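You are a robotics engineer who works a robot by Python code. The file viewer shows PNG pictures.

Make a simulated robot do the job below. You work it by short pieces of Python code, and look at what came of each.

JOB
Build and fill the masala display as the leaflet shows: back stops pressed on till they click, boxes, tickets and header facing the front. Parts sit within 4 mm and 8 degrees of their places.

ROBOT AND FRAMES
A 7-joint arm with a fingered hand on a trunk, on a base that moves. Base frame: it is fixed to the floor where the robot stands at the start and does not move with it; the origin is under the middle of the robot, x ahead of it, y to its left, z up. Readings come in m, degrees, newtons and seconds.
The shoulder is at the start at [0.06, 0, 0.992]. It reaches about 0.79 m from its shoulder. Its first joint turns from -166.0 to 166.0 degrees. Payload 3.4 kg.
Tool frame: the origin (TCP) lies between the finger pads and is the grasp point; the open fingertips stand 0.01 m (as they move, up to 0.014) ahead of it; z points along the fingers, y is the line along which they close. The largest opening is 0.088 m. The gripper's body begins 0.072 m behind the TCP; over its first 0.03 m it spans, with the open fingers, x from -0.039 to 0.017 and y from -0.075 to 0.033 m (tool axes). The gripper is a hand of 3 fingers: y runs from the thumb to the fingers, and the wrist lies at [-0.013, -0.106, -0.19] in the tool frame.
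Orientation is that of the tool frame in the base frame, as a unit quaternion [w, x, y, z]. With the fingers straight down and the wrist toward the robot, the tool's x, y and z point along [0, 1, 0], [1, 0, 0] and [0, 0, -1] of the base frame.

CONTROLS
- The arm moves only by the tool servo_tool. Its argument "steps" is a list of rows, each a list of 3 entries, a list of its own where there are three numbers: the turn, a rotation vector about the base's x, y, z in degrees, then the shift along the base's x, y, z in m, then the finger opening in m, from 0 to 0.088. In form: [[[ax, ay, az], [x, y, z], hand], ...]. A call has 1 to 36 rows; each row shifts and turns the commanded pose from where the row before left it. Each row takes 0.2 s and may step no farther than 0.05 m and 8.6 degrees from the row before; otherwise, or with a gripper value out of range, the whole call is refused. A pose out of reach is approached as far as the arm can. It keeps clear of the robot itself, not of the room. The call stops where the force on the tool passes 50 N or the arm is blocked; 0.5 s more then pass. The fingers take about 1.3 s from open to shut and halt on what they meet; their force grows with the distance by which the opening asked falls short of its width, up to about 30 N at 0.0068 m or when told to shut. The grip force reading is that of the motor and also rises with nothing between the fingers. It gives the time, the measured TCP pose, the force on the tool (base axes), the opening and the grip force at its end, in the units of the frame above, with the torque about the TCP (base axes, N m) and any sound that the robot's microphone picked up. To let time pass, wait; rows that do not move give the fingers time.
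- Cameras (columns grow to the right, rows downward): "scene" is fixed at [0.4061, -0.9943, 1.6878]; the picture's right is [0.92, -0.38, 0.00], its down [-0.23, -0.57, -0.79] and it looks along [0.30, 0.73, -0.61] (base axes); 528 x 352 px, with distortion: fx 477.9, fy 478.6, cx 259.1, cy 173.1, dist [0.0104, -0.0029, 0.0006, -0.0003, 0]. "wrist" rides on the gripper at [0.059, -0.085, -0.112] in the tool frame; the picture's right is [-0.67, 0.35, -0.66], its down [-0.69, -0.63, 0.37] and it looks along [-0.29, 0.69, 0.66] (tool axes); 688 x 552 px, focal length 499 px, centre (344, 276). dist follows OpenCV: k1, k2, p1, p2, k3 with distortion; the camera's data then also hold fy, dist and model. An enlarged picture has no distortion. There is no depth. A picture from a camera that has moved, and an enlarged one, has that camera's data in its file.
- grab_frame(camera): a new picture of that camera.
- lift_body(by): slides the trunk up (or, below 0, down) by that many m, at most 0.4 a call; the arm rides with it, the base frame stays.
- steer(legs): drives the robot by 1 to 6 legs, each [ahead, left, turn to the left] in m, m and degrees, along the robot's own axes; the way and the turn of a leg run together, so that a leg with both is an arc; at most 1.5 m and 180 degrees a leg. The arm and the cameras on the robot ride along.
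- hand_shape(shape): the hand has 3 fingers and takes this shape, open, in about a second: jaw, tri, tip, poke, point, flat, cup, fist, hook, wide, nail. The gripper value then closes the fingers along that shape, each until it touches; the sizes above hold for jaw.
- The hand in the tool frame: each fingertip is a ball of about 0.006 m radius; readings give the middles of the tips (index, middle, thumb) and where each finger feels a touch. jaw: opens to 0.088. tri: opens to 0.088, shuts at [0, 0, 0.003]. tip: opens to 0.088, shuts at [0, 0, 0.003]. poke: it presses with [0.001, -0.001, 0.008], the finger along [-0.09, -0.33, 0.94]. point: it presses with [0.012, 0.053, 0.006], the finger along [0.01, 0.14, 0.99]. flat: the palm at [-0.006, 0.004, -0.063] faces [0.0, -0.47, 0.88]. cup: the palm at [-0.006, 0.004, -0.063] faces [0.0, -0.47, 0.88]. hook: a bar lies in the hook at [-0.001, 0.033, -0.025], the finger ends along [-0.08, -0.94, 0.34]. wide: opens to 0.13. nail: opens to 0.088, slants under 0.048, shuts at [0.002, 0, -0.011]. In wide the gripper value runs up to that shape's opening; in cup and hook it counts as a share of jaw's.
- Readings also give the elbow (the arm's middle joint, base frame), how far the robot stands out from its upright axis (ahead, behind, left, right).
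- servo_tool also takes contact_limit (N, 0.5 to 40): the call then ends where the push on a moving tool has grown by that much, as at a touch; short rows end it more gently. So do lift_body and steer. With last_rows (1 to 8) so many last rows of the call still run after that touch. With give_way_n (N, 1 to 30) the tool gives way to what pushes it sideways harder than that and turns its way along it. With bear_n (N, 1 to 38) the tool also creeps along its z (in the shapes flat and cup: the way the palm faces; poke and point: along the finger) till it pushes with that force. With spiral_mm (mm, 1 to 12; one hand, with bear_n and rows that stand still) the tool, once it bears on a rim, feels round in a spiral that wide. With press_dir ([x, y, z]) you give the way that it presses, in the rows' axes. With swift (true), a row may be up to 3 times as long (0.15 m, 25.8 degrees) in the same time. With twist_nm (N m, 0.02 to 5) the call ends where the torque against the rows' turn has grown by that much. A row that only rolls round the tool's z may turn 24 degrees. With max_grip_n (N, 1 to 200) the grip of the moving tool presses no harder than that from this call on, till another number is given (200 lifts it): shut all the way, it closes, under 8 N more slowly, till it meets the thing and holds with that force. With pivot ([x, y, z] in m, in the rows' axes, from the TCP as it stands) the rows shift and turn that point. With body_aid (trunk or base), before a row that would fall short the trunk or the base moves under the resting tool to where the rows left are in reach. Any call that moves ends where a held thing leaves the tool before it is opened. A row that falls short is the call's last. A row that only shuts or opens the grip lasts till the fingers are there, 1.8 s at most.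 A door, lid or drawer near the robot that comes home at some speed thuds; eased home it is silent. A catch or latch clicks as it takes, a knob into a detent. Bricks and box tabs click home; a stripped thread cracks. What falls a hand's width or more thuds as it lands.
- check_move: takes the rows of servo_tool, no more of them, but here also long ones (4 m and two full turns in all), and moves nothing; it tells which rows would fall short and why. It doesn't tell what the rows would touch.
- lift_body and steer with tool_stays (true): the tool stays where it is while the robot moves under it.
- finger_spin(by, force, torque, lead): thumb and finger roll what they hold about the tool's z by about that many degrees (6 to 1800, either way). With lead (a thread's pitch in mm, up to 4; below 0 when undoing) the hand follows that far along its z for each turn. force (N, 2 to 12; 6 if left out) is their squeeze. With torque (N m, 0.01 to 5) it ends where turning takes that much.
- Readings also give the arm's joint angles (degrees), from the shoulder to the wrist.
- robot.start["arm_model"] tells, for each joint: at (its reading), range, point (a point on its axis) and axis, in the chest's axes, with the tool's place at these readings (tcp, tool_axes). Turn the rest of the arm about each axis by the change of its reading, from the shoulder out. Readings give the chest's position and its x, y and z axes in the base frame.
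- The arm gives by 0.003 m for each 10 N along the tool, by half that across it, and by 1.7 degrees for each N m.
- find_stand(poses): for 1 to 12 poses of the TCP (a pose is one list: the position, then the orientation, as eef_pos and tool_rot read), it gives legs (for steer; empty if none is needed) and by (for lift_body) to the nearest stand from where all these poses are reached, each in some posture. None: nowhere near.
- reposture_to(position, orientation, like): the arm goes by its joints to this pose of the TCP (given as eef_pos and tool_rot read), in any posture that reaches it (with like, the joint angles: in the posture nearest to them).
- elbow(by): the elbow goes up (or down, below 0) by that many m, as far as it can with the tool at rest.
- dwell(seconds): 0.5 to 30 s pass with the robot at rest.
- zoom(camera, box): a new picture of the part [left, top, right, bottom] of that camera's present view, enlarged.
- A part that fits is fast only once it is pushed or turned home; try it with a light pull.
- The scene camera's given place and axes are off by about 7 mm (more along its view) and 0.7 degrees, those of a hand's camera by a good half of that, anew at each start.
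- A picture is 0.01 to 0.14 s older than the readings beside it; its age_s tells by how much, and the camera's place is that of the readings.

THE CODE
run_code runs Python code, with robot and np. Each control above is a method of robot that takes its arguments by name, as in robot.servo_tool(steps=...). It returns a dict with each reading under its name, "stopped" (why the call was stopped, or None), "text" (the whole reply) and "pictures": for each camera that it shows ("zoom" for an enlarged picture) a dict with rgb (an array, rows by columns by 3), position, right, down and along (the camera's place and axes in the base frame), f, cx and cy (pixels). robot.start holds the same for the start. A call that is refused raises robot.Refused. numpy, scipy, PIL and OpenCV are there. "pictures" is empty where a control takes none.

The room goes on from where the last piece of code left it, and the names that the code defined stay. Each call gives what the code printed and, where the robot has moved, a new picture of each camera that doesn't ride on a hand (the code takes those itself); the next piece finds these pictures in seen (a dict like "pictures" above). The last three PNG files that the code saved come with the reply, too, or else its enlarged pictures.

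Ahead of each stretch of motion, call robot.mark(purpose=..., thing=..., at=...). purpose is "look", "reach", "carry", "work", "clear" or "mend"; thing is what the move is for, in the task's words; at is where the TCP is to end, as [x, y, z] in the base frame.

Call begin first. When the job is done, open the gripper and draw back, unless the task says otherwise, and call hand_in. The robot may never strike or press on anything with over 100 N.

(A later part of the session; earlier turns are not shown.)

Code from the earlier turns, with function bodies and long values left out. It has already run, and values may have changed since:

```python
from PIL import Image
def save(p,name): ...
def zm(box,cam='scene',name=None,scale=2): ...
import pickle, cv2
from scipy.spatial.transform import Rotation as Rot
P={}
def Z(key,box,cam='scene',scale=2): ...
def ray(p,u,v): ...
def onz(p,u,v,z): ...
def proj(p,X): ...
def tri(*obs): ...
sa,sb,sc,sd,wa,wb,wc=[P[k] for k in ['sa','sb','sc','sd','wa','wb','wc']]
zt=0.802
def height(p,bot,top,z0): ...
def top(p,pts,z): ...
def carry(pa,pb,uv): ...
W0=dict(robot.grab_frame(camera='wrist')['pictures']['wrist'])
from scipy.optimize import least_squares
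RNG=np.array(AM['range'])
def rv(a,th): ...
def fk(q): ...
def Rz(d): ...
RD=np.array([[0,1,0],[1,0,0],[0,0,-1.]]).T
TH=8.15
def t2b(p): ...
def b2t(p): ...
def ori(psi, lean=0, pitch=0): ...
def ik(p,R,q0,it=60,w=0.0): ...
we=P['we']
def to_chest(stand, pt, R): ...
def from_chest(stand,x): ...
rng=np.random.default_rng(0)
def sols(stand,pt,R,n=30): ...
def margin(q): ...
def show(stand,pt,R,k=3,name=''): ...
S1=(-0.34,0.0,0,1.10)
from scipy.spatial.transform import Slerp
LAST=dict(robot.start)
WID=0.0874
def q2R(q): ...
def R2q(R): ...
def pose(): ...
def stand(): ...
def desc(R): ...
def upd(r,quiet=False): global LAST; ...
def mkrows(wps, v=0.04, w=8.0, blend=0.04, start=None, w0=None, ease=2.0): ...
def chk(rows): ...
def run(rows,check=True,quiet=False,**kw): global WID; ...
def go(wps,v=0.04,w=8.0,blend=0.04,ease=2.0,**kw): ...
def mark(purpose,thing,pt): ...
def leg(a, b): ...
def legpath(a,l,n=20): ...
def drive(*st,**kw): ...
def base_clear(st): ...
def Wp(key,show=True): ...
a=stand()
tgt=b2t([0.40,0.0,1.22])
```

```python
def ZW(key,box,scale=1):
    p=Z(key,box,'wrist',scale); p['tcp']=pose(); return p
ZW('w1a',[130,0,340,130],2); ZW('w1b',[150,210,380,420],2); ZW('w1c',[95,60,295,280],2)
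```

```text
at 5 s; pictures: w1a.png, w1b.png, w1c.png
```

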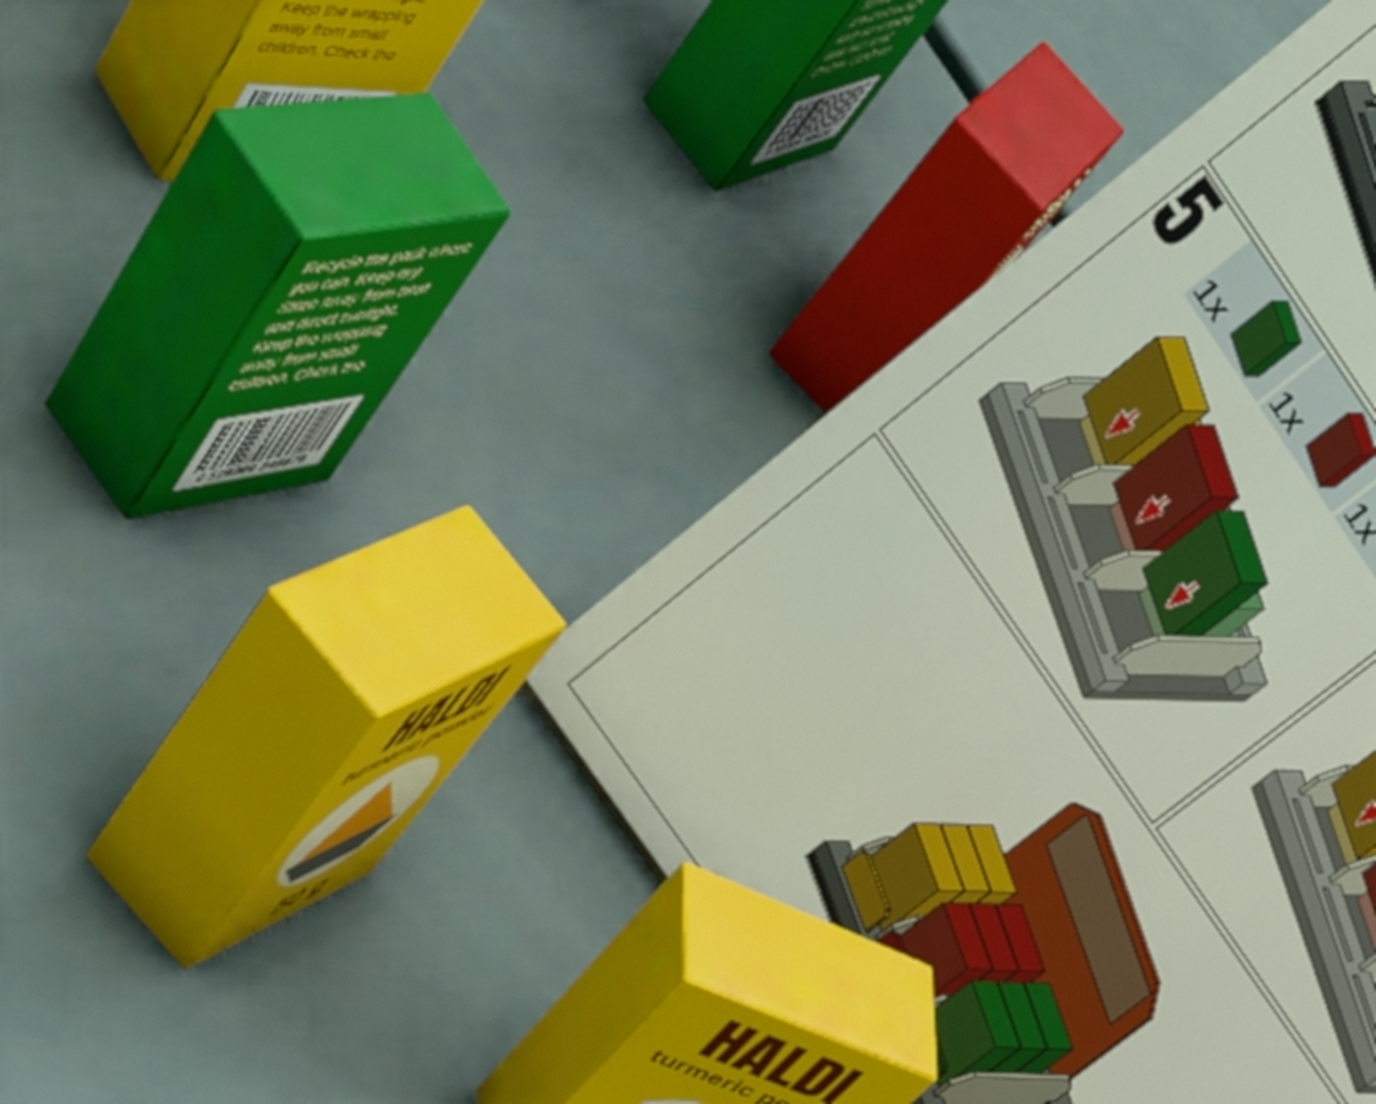

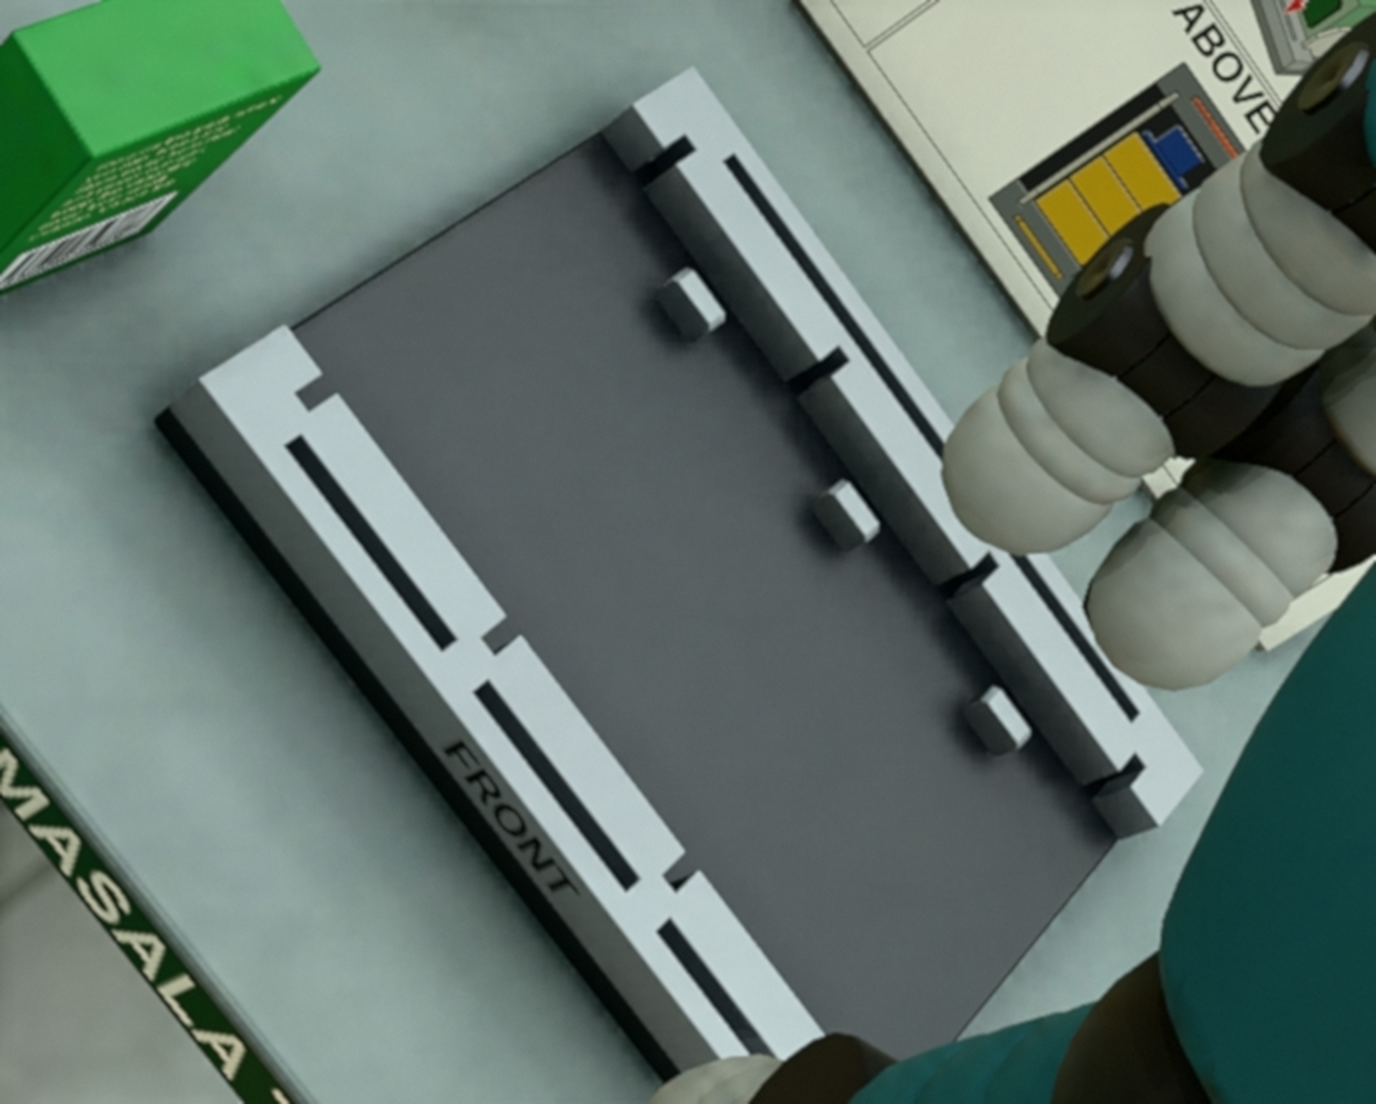

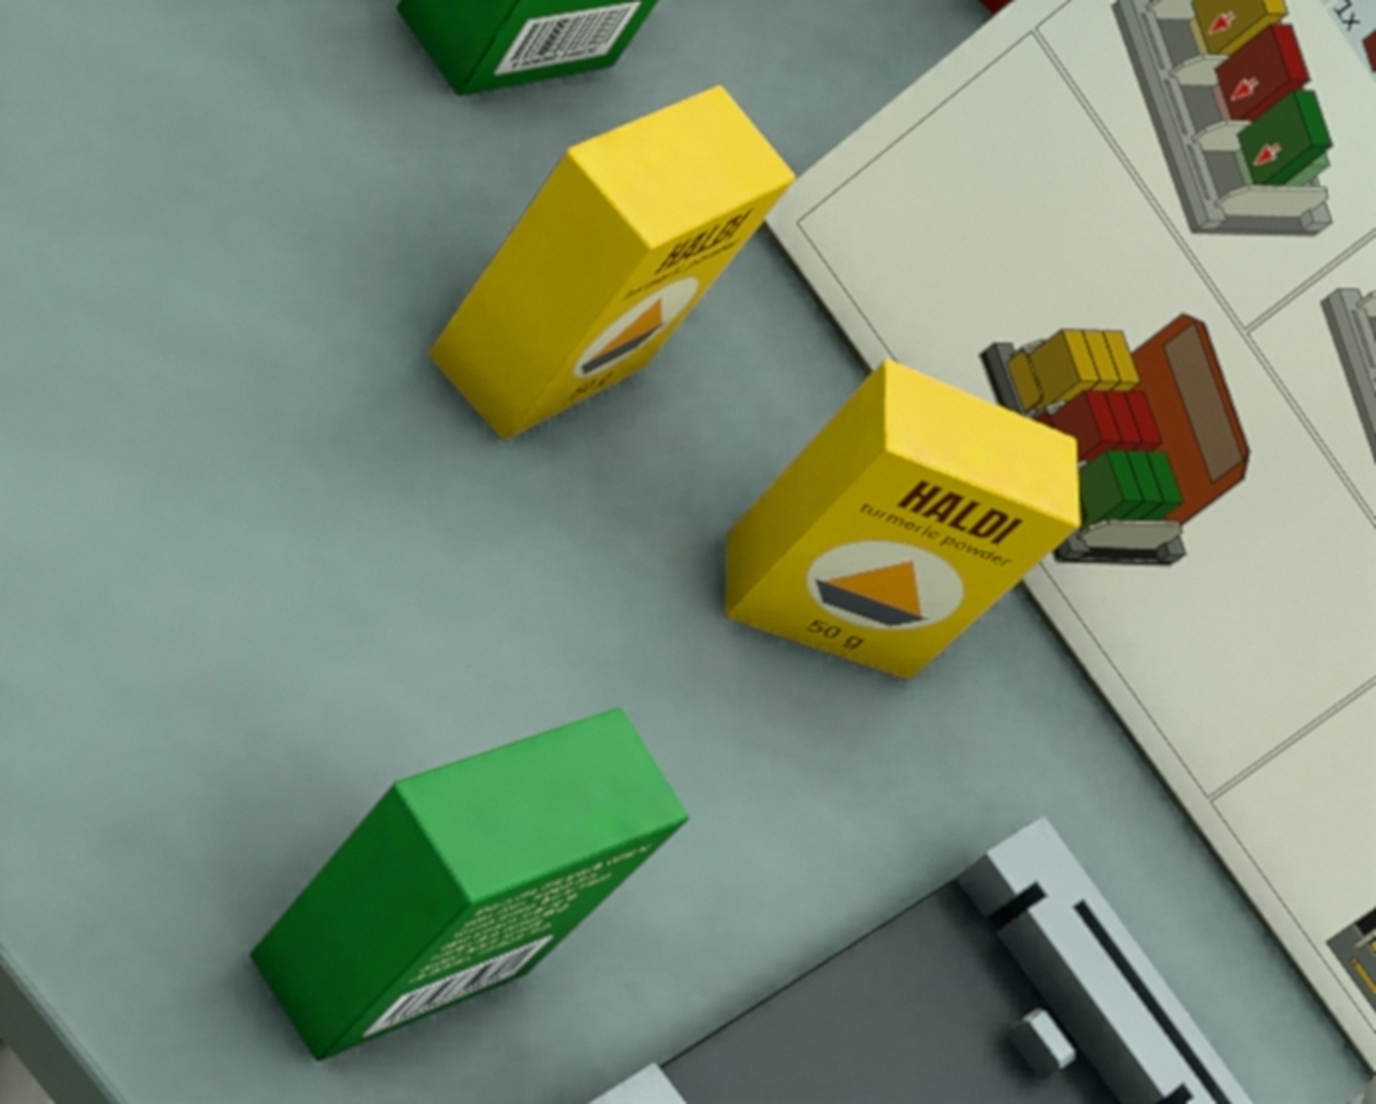

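```python
w1a,w1b,w1c=P['w1a'],P['w1b'],P['w1c']
def topT(p,pts,z):
    X=np.array([b2t(onz(p,u,v,z)) for u,v in pts]); e=np.roll(X,-1,0)-X
    print('c',X.mean(0),'len',np.linalg.norm(e,axis=1),'ang',np.degrees(np.arctan2(e[:,1],e[:,0])).round(1)); return X
print('R3');topT(w1a,[(1031,211),(1123,130),(1046,42),(957,120)],0.886)
print('G3',[b2t(onz(w1a,*uv,zt)) for uv in [(644,100),(717,190),(832,150)]])
print('G2');topT(w1a,[(302,239),(510,212),(431,94),(217,112)],0.886)
print('Y1');topT(w1a,[(376,717),(567,624),(468,505),(269,588)],0.886)
print('tray');topT(w1b,[(199,379),(694,67),(1204,770),(1158,825)],0.828)
for k,o in {'FL':((sa,120,214),(w1b,199,379)),'BL':((sa,576,59),(w1b,694,67)),'BR':((sa,930,436),(w1b,1204,770)),'BRw':((wa,1226,218),(w1b,1204,770)),'hs':((wa,1123,141),(w1b,1140,713))}.items():
    X,e=tri(*o);print(k,b2t(X),e)
mark('reach','back stop',(0.40,-0.2,0.86))
drive((-0.5,-0.85,45))
Wp('w2');
```

```text
R3
c [0.3308 0.378  0.886 ] len [0.0607 0.0273 0.0581 0.0262] ang [  17.2  106.9 -161.6  -78.8]
G3 [array([0.3141, 0.4542, 0.802 ]), array([0.3185, 0.4271, 0.802 ]), array([0.373 , 0.4344, 0.802 ])]
G2
c [0.1104 0.3864 0.886 ] len [0.0571 0.0276 0.0568 0.0278] ang [  0.2  89.  179.9 -91.5]
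Y1
c [0.0507 0.2964 0.886 ] len [0.0577 0.0279 0.0571 0.0283] ang [   7.7   98.  -172.7  -83.2]
tray
c [0.0312 0.0022 0.828 ] len [0.1753 0.2362 0.0261 0.2796] ang [  0.9 -88.9 179.8 123.4]
FL [-0.087   0.1196  0.8215] [0.0043, 0.0043]
BL [0.0879 0.1219 0.8212] [0.0015, 0.0015]
BR [ 0.0846 -0.1152  0.828 ] [0.0005, 0.0005]
BRw [ 0.0744 -0.1117  0.8382] [0.0004, 0.0004]
hs [ 0.0668 -0.0873  0.8385] [0.0005, 0.0005]
t=10.1 stop=None T=[-0.2179 -0.562   1.2211] psi,lean,pitch=[66.22 -0.26  0.2 ] F=[0.6, -0.2, -0.4] M=[0.01, 0.0, 0.04] w=0.0383 g=0.1
   q [29.5, -19.1, 12.9, 103.4, 28.1, 66.9, -42.7] elb [-0.52  -0.809  1.346] stand [-0.509 -0.843 44.35   1.092]
    {'cut short': 'leg 1'}
at 10 s; pictures: scene, w2.png
```

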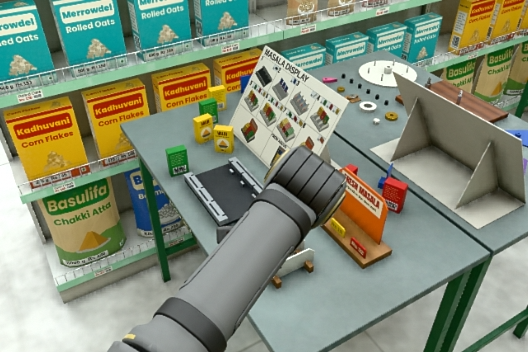

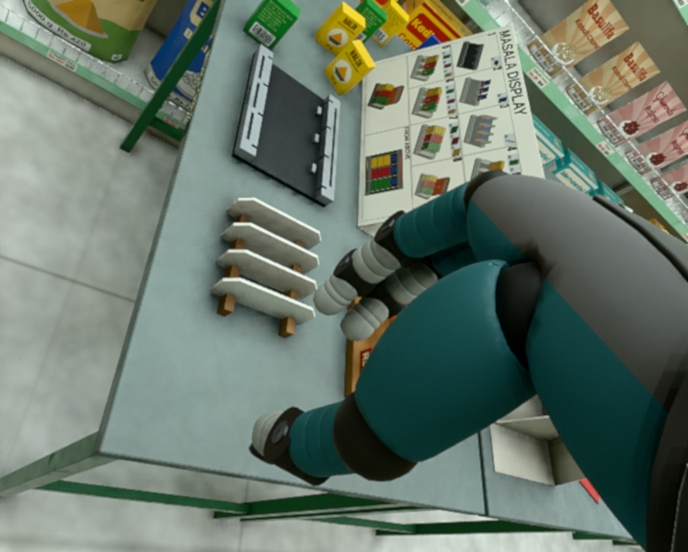

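```python
print(LAST['text'])
ZW('w2a',[215,35,365,215],2); ZW('w2b',[200,185,340,345],2)
```

```text
time_s: 10.1
eef_pos: [0.5873, -0.5849, 1.2211]
tool_rot: [0.002, 0.136, 0.991, -0.002]
contact_force: [0.6, -0.2, -0.4]
moment: [0.01, 0.0, 0.04]
width: 0.0383
grasp_force: 0.1
shape: jaw
fingertips: [[0.0049, 0.0269, 0.0046], [-0.008, 0.0258, 0.0037], [0.0, -0.0264, 0.0015]]
joint angles: [29.5, -19.1, 12.9, 103.4, 28.1, 66.9, -42.7]
elbow: [0.3233, -0.8724, 1.3465]
trunk travel left (down, up): [-0.565, 0.025]
robot x, y, heading: [0.3394, -0.9045, 52.5]
stands out: [0.46, 0.245, 0.261, 0.259]
chest position: [0.3397, -0.9044, 1.0925]
chest axes: [[0.6081, 0.7939, 0.0007], [-0.7939, 0.6081, -0.0008], [-0.0011, 0.0, 1.0]]
cut short: leg 1
at 10 s; pictures: w2a.png, w2b.png
```

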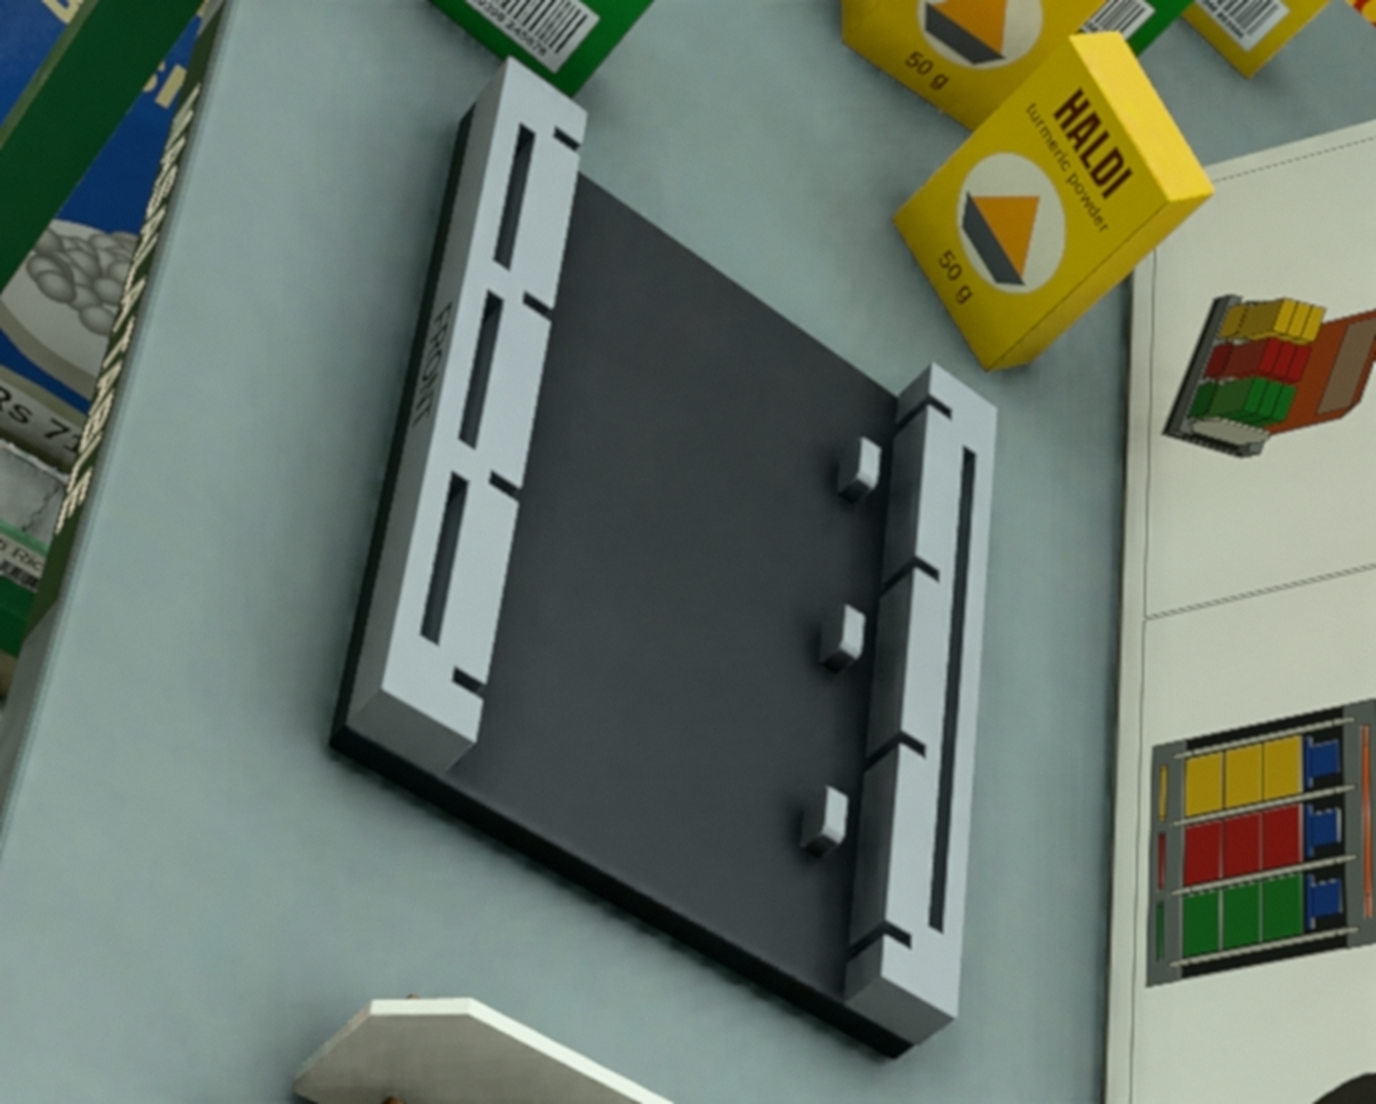

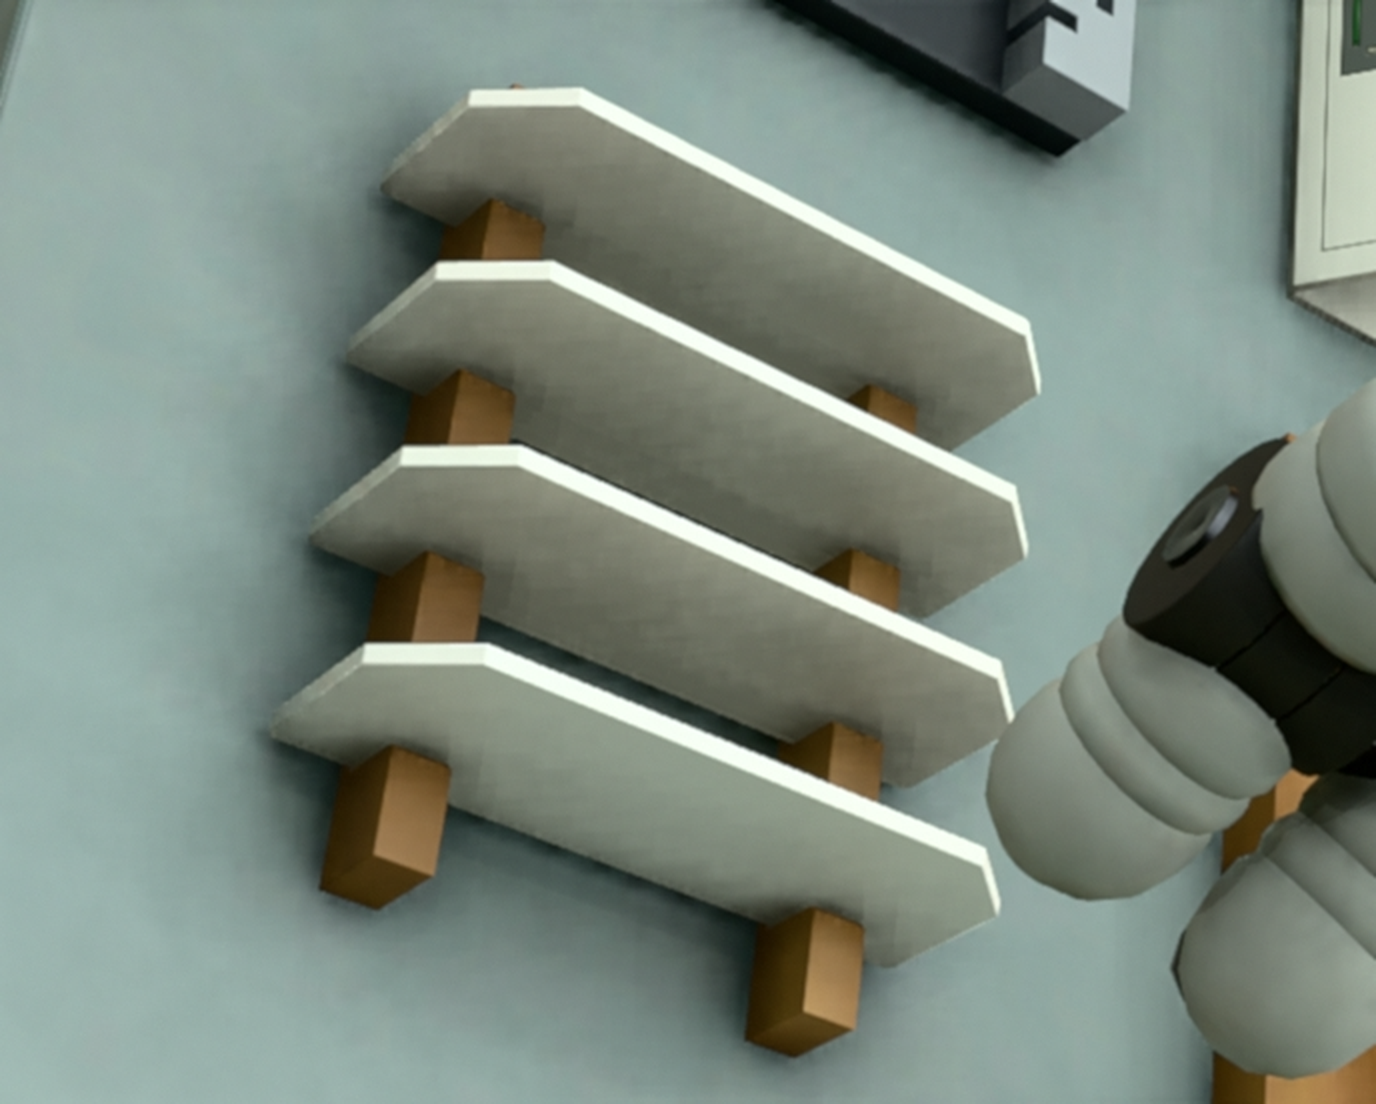

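```python
a=stand();b=(0.27,-0.84,90);print(np.round([base_clear(s) for s in legpath(a,leg(a,b))],2))
drive(b)
Wp('w3');
```

```text
[0.23 0.21 0.2  0.18 0.17 0.15 0.14 0.13 0.11 0.1  0.09 0.09 0.08 0.07 0.07 0.07 0.07 0.06 0.06 0.05]
t=14.4 stop=None T=[ 0.2705 -0.4376  1.2213] psi,lean,pitch=[112.48  -0.19   0.17] F=[-0.2, 0.1, 0.8] M=[0.02, -0.03, 0.0] w=0.0383 g=0.1
   q [29.5, -19.1, 12.9, 103.4, 28.1, 66.9, -42.7] elb [ 0.239 -0.822  1.349] stand [ 0.275 -0.836 90.45   1.092]
    {'cut short': 'leg 1'}
at 14 s; pictures: scene, w3.png
```

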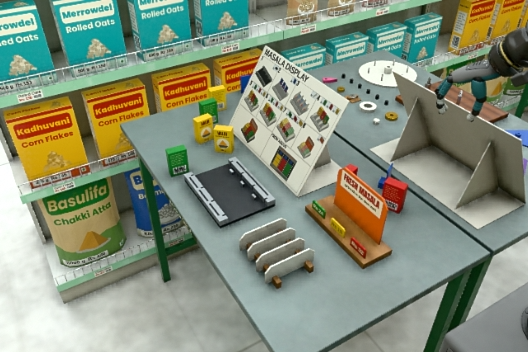

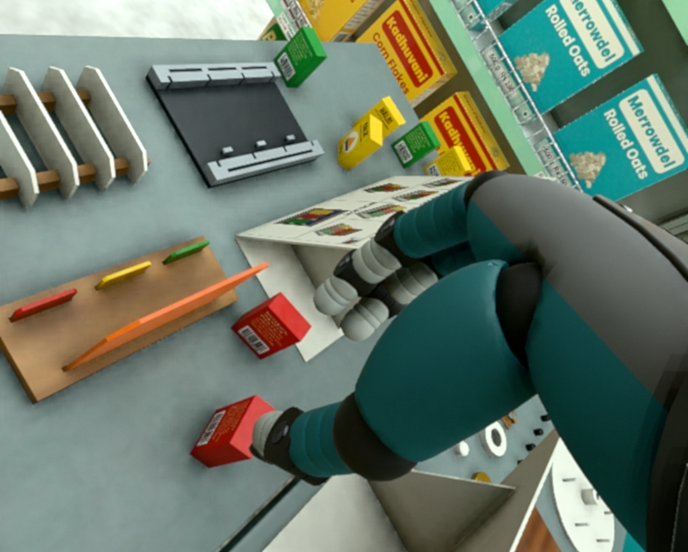

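```python
ZW('w3a',[135,45,335,200],2); ZW('w3b',[0,225,280,410],2); ZW('w3c',[175,280,335,480],2)
```

```text
at 14 s; pictures: w3a.png, w3b.png, w3c.png
```

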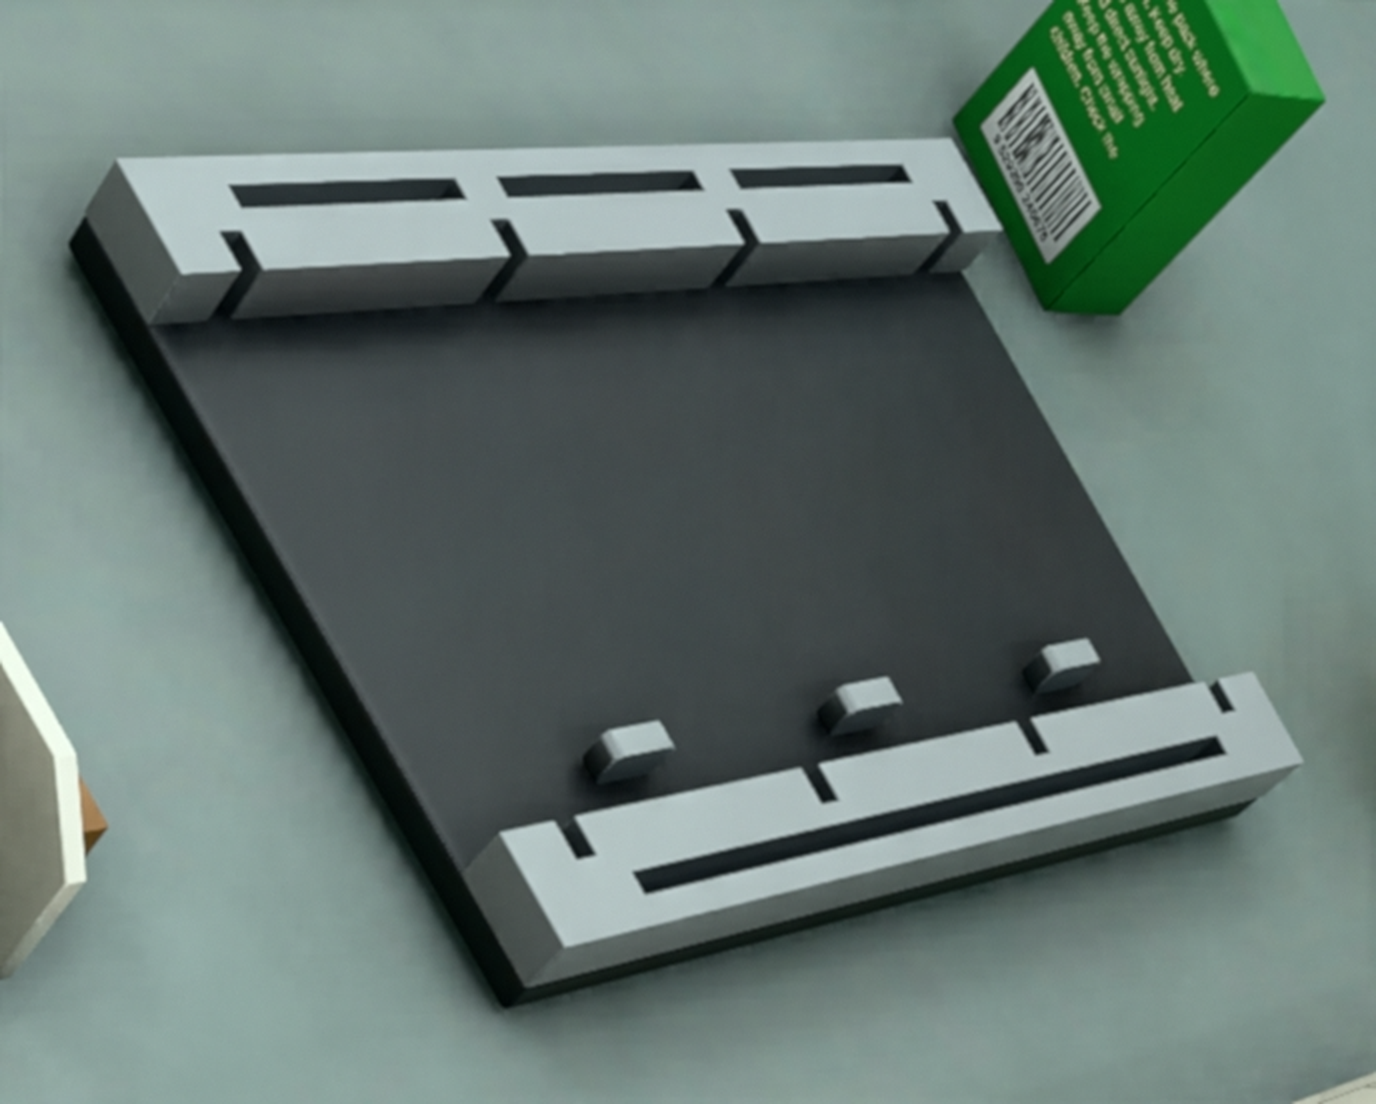

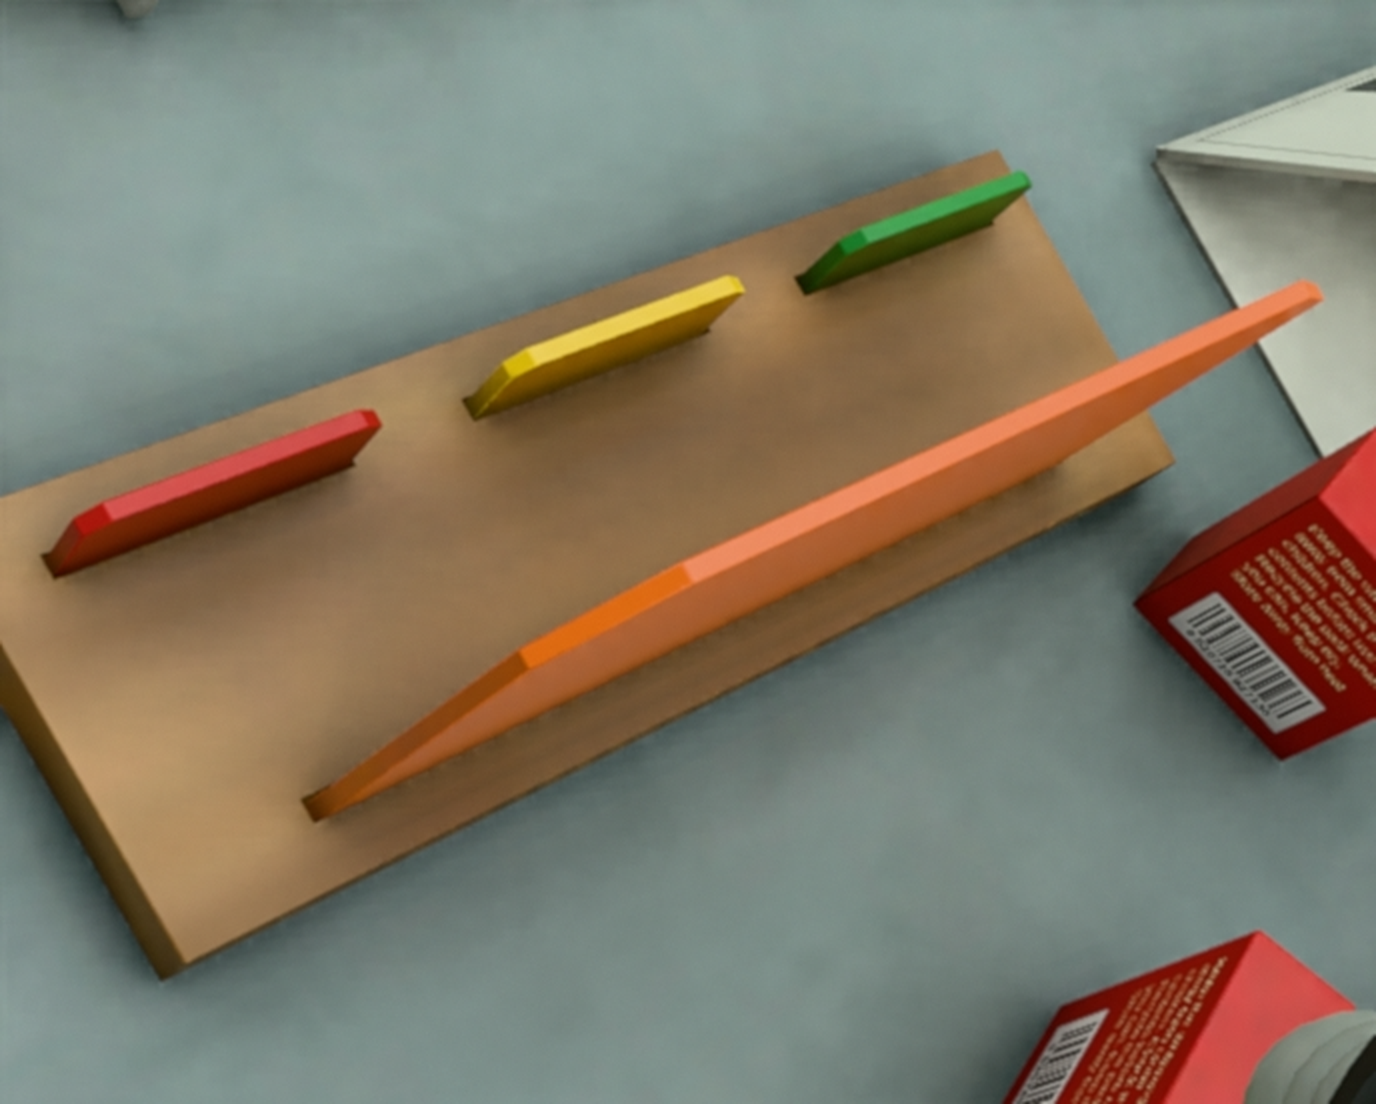

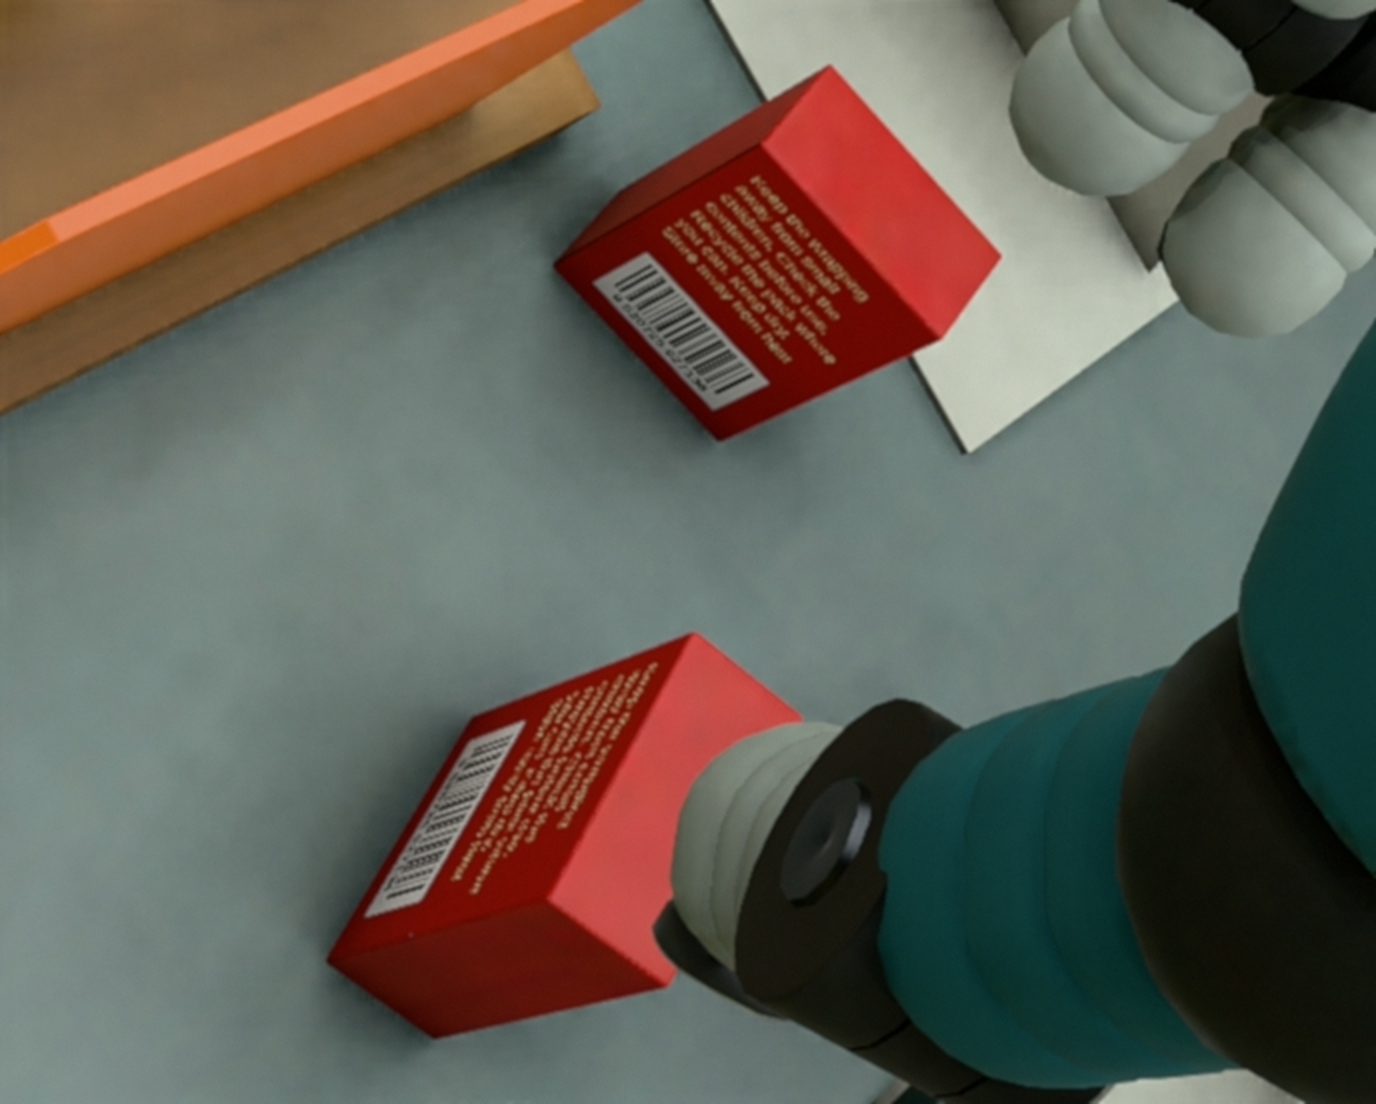

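```python
for k in ['wa','w1','w2','w3']:
    p=P[k];t,R=p['tcp']; print(k,R.T@(p['position']-t),(R.T@np.array([p['right'],p['down'],p['along']]).T).T.ravel())
OBS=[] # (picture key, view id, point name, u, v)
def ob(key,view,**kw):
    for n,(u,v) in kw.items(): OBS.append((key,view,n,u,v))
ob('sa','S',FL=(120,214),FLb=(189,192),FR=(437,632),FRb=(511,601),BLf=(512,81),BL=(576,59),BRf=(862,463),BR=(930,436),FR0=(441,692),FR1=(440,671),BR0=(928,496),
   t1FL=(163,243),t1BR=(248,332),t2FL=(248,355),t2BR=(339,450),t3FL=(340,476),t3BR=(436,576),hFL=(580,105),hBR=(871,398))
ob('wa','v0',FR=(892,634),FR0=(826,714),FR1=(848,686),FRb=(949,564),BRf=(1186,269),BR=(1226,218),t3BR=(817,514),t3FL=(525,286),t2BR=(482,223),hBR=(1123,141))
ob('w1b','v1',FL=(199,379),FLb=(286,324),BL=(694,67),BLf=(634,107),BR=(1204,770),BRf=(1158,825),FL0=(155,421),t1FL=(285,446),t1BR=(457,639),t2FL=(473,692),t2BR=(639,879),t3FL=(656,930),hFL=(724,162),hBR=(1140,713))
ob('w2a','v2',FL=(509,57),FLb=(586,111),FR=(383,688),FRb=(476,740),BLf=(933,362),BL=(997,408),BRf=(882,976),BR=(956,1018),FR0=(330,744),BR0=(895,1060),t1FL=(520,125),t1BR=(508,270),t2FL=(487,291),t2BR=(474,449),t3FL=(453,473),t3BR=(438,645),hFL=(963,448),hBR=(942,932))
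ob('w3a','v3',FR=(118,159),FRb=(181,274),FL=(951,138),FLb=(1001,231),BRf=(501,832),BR=(565,946),BLf=(1254,672),BL=(1302,762),FR0=(69,243),BR0=(505,1008),t3FL=(455,179),t3BR=(240,208),t2FL=(695,171),t2BR=(507,198),t1FL=(903,165),t1BR=(740,189),hFL=(1217,737),hBR=(645,893))
ob('sc','S',sFR=(547,645),sFL=(204,301),sBR=(718,560),sFR0=(545,672),r1a=(813,171))
ob('wc','v0',sFR=(880,1027),sFL=(181,330),sBR=(926,836),sFR0=(832,1060),sBL=(285,164),r2a=(245,163))
ob('w3b','v3',sFL=(997,150),sBR=(185,962),sBL=(1174,461))
ob('sg','S',r1a=(840,347),r1b=(800,403),r1c=(598,323),r1d=(745,645),r2b=(330,179),r2c=(247,138))
ob('w3c','v3',r1a=(667,986),r1b=(549,899),r1c=(692,632),r1d=(327,960),r2b=(940,338),r2c=(1001,257),r2a=(622,189))
ob('se','S',g1a=(328,344),g1b=(545,287),g1c=(512,230),g1d=(295,284),g1e=(367,613))
ob('w1c','v1',g1a=(469,904),g1b=(689,817),g1c=(620,708),g1d=(396,783),g1e=(318,1060),y2a=(885,449),y2b=(1080,525),y2c=(1077,437),y2d=(886,360),y2e=(909,681))
ob('w3a','v3',g1b=(1250,94),g1c=(1324,101))
ob('sf','S',y2a=(451,347),y2b=(660,372),y2c=(683,313),y2d=(479,292),y2e=(669,633))
ob('w2a','v2',y2a=(1071,37),y2b=(1171,203),y2c=(1214,190),y2d=(1118,31),y2e=(988,372))
ob('sb','S',d4f=(470,485),d4b=(776,346),d1f=(267,231),d1b=(558,108))
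ob('wb','v0',d4f=(992,860),d4b=(1094,522),d1f=(503,414),d1b=(664,103))
ob('w2b','v2',d4f=(484,664),d4b=(983,866),d1f=(579,106),d1b=(1026,336))
def traypts(d):
    x,y,a,z,L,Wd,rw,h1,h0,tx,tw,tl,pit,hx,hl=d
    m={'FL':(-L,Wd,0),'FLb':(-L+rw,Wd,0),'FR':(-L,-Wd,0),'FRb':(-L+rw,-Wd,0),'BL':(L,Wd,0),'BLf':(L-rw,Wd,0),'BR':(L,-Wd,0),'BRf':(L-rw,-Wd,0),
       'FR0':(-L,-Wd,-h0),'FR1':(-L,-Wd,-h1),'BR0':(L,-Wd,-h0),'FL0':(-L,Wd,-h0),'hFL':(hx-tw,hl,0),'hBR':(hx+tw,-hl,0)}
    for i in range(3):
        m[f't{i+1}FL']=(tx-tw,pit*(1-i)+tl,0); m[f't{i+1}BR']=(tx+tw,pit*(1-i)-tl,0)
    return {k:t2b(np.array([x,y,z])+Rz(a)@np.array(v)) for k,v in m.items()}
TD=np.array([0,0,0,0.828,0.085,0.115,0.0245,0.016,0.024,-0.077,0.0025,0.0277,0.066,0.0763,0.0905])
CW=np.zeros(6);CS=np.zeros(6)
def fix(p,cw=None,cs=None,dv=None):
    M=np.array([p['right'],p['down'],p['along']]).T
    c=(CW if cw is None else cw) if 'tcp' in p else (CS if cs is None else cs)
    if dv is not None: c=c+dv
    M2=M@Rot.from_rotvec(np.radians(c[3:])).as_matrix()
    q=dict(p); q['position']=p['position']+M@c[:3]; q['right'],q['down'],q['along']=M2.T
    return q
def BA(sig_t=0.0006,sig_r=0.08,extra=None):
    tn=set(traypts(TD)); names=sorted({o[2] for o in OBS}-tn); views=sorted({o[1] for o in OBS}-{'S'})
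    X0=[tri(*[(fix(P[o[0]]),o[3],o[4]) for o in OBS if o[2]==n])[0] for n in names]
    x0=np.r_[CW,CS,TD,np.zeros(6*len(views)),np.ravel(X0)]
    keys={}
    for o in OBS: keys.setdefault((o[0],o[1]),[]).append(o)
    nv=len(views); nt=len(TD)
    def un(x): return x[:6],x[6:12],x[12:12+nt],x[12+nt:12+nt+6*nv].reshape(-1,6),x[12+nt+6*nv:].reshape(-1,3)
    def res(x,dbg=False):
        cw,cs,td,dv,X=un(x); pts=traypts(td); pts.update(zip(names,X)); r=[]
        for (k,v),os_ in keys.items():
            c=fix(P[k],cw,cs,None if v=='S' else dv[views.index(v)])
            e=(proj(c,[pts[o[2]] for o in os_])-np.array([o[3:] for o in os_]))/1.5; r.append(e.ravel())
            if dbg: print(k,'rms px',(1.5*np.sqrt((e**2).mean())).round(2),[(o[2],(1.5*ee).round(1)) for o,ee in zip(os_,e) if np.abs(ee).max()>2.5])
        r+= [cw[:3]/0.003,cw[3:]/0.4,cs[:3]/0.007,cs[3:]/0.7,(dv[:,:3]/sig_t).ravel(),(dv[:,3:]/sig_r).ravel()]
        if extra: r.append(extra(cw,cs,td))
        return np.concatenate(r)
    s=least_squares(res,x0,loss='soft_l1',f_scale=2,x_scale='jac'); res(s.x,True)
    sd_=np.sqrt(np.diag(np.linalg.inv(s.jac.T@s.jac)))
    cw,cs,td,dv,X=un(s.x); print('cw',cw,'+-',sd_[:6]);print('cs',cs);print('tray',td,'\n+-',sd_[12:16]);print(dict(zip(views,dv.round(4).tolist())))
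    return cw,cs,td,dict(zip(names,X))
CW,CS,TD,XP=BA()
for k,v in XP.items(): print(k,b2t(v))
```

```text
wa [ 0.0576 -0.0849 -0.1129] [-0.6701  0.3487 -0.6552 -0.6852 -0.63    0.3654 -0.2853  0.6939  0.6612]
w1 [ 0.0582 -0.0846 -0.1116] [-0.6709  0.3507 -0.6534 -0.6856 -0.6294  0.3661 -0.2829  0.6935  0.6626]
w2 [ 0.0592 -0.084  -0.112 ] [-0.6709  0.3492 -0.6542 -0.6851 -0.6296  0.3665 -0.2838  0.6941  0.6615]
w3 [ 0.0599 -0.0844 -0.1114] [-0.6704  0.3499 -0.6544 -0.6858 -0.6288  0.3664 -0.2833  0.6943  0.6615]
sa rms px 0.81 []
wa rms px 0.61 []
w1b rms px 0.95 []
w2a rms px 1.23 []
w3a rms px 0.88 []
sc rms px 0.81 []
wc rms px 0.42 []
w3b rms px 0.52 []
sg rms px 0.67 []
w3c rms px 0.45 []
se rms px 0.48 []
w1c rms px 0.78 []
sf rms px 0.7 []
sb rms px 1.2 []
wb rms px 0.98 []
w2b rms px 0.73 []
cw [-0.0003  0.0034 -0.001  -0.257  -0.2289  0.2489] +- [0.0021 0.0017 0.0021 0.0915 0.0761 0.102 ]
cs [-0.0003 -0.     -0.006   0.0785 -0.859  -0.1324]
tray [-0.0234 -0.0001  0.6599  0.8397  0.0845  0.1145  0.0244  0.0159  0.0244 -0.0759  0.0023  0.0275  0.0659  0.0759  0.0902] 
+- [0.0006 0.0007 0.1284 0.0032]
{'v0': [-0.0002, -0.0003, 0.0001, 0.0208, -0.0743, 0.0081], 'v1': [0.0002, 0.0004, 0.0, -0.0304, 0.0418, -0.0057], 'v2': [-0.0004, -0.0001, -0.0001, 0.0136, -0.0154, 0.0057], 'v3': [0.0003, 0.0001, -0.0, -0.0142, 0.0342, 0.0014]}
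d1b [ 0.0219 -0.2111  0.866 ]
d1f [-0.0839 -0.2127  0.8664]
d4b [ 0.0231 -0.331   0.8664]
d4f [-0.083  -0.3324  0.8667]
g1a [-0.1346  0.1543  0.8955]
g1b [-0.0797  0.1494  0.8958]
g1c [-0.0776  0.176   0.8962]
g1d [-0.1325  0.1811  0.8966]
g1e [-0.135   0.1544  0.8127]
r1a [ 0.3591 -0.2947  0.8968]
r1b [ 0.3348 -0.3057  0.8963]
r1c [ 0.3116 -0.2562  0.897 ]
r1d [ 0.3346 -0.3062  0.8132]
r2a [ 0.2312 -0.1609  0.8127]
r2b [ 0.2915 -0.1714  0.8968]
r2c [ 0.2842 -0.1452  0.8962]
sBL [ 0.2129 -0.1672  0.8295]
sBR [ 0.2159 -0.4067  0.8296]
sFL [ 0.1236 -0.1686  0.8295]
sFR [ 0.1258 -0.4073  0.8302]
sFR0 [ 0.1269 -0.4077  0.8132]
y2a [0.0339 0.2058 0.8958]
y2b [0.0761 0.1691 0.8954]
y2c [0.0931 0.1895 0.8966]
y2d [0.0514 0.2257 0.8964]
y2e [0.0749 0.1691 0.8122]
at 14 s; pictures: none, as the robot has not moved
```

```python
r=robot.grab_frame(camera='wrist'); print(r['text']); 
p=r['pictures']['wrist']; print(p['position'],P['w3']['position'],LAST['eef_pos'])
MC=np.mean([P[k]['tcp'][1].T@np.array([P[k]['right'],P[k]['down'],P[k]['along']]).T for k in ['wa','w1','w2','w3']],0)
U_,_,V_=np.linalg.svd(MC);MC=U_@V_; TC=np.array([0.059,-0.085,-0.112])
def campose(p):
    M=np.array([p['right'],p['down'],p['along']]).T; U_,_,V_=np.linalg.svd(M); R=U_@V_@MC.T
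    return p['position']-R@TC,R
def draw(key,segs=(),pts=(),circ=(),name=None,cam=None):
    p=P[key]; c=fix(p) if cam is None else cam; s=p.get('s',1)
    im=np.array(Image.fromarray(p['rgb']).resize((p['rgb'].shape[1]*s,p['rgb'].shape[0]*s),Image.LANCZOS))
    I=lambda u:(int(np.clip(u[0],-1e5,1e5)*16),int(np.clip(u[1],-1e5,1e5)*16))
    for a,b in segs:
        u=proj(c,[a,b]); cv2.line(im,I(u[0]),I(u[1]),(255,0,255),1,cv2.LINE_AA,4)
    for a in pts: cv2.circle(im,I(proj(c,a)[0]),48,(255,0,255),1,cv2.LINE_AA,4)
    for a,r_ in circ:
        d=a-c['position']; n=np.linalg.norm(d); d=d/n; e1=np.cross(d,[0,0,1.]);e1/=np.linalg.norm(e1);e2=np.cross(d,e1)
        u=proj(c,[a+r_*(np.cos(t)*e1+np.sin(t)*e2) for t in np.linspace(0,6.284,40)])
        for i in range(39): cv2.line(im,I(u[i]),I(u[i+1]),(255,0,255),1,cv2.LINE_AA,4)
    Image.fromarray(im).save(name or key+'.png')
ZW('w3f',[235,265,415,485],2)
t,R=campose(P['w3f']); tips=[t+R@np.array(a) for a in LAST['fingertips']]
draw('w3f',pts=tips,circ=[(a,0.006) for a in tips])
```

```text
taken
[ 1.0441 -0.4955  1.3328] [ 1.0441 -0.4955  1.3328] [1.0531, -0.3925, 1.2213]
at 14 s; pictures: w3f.png
```

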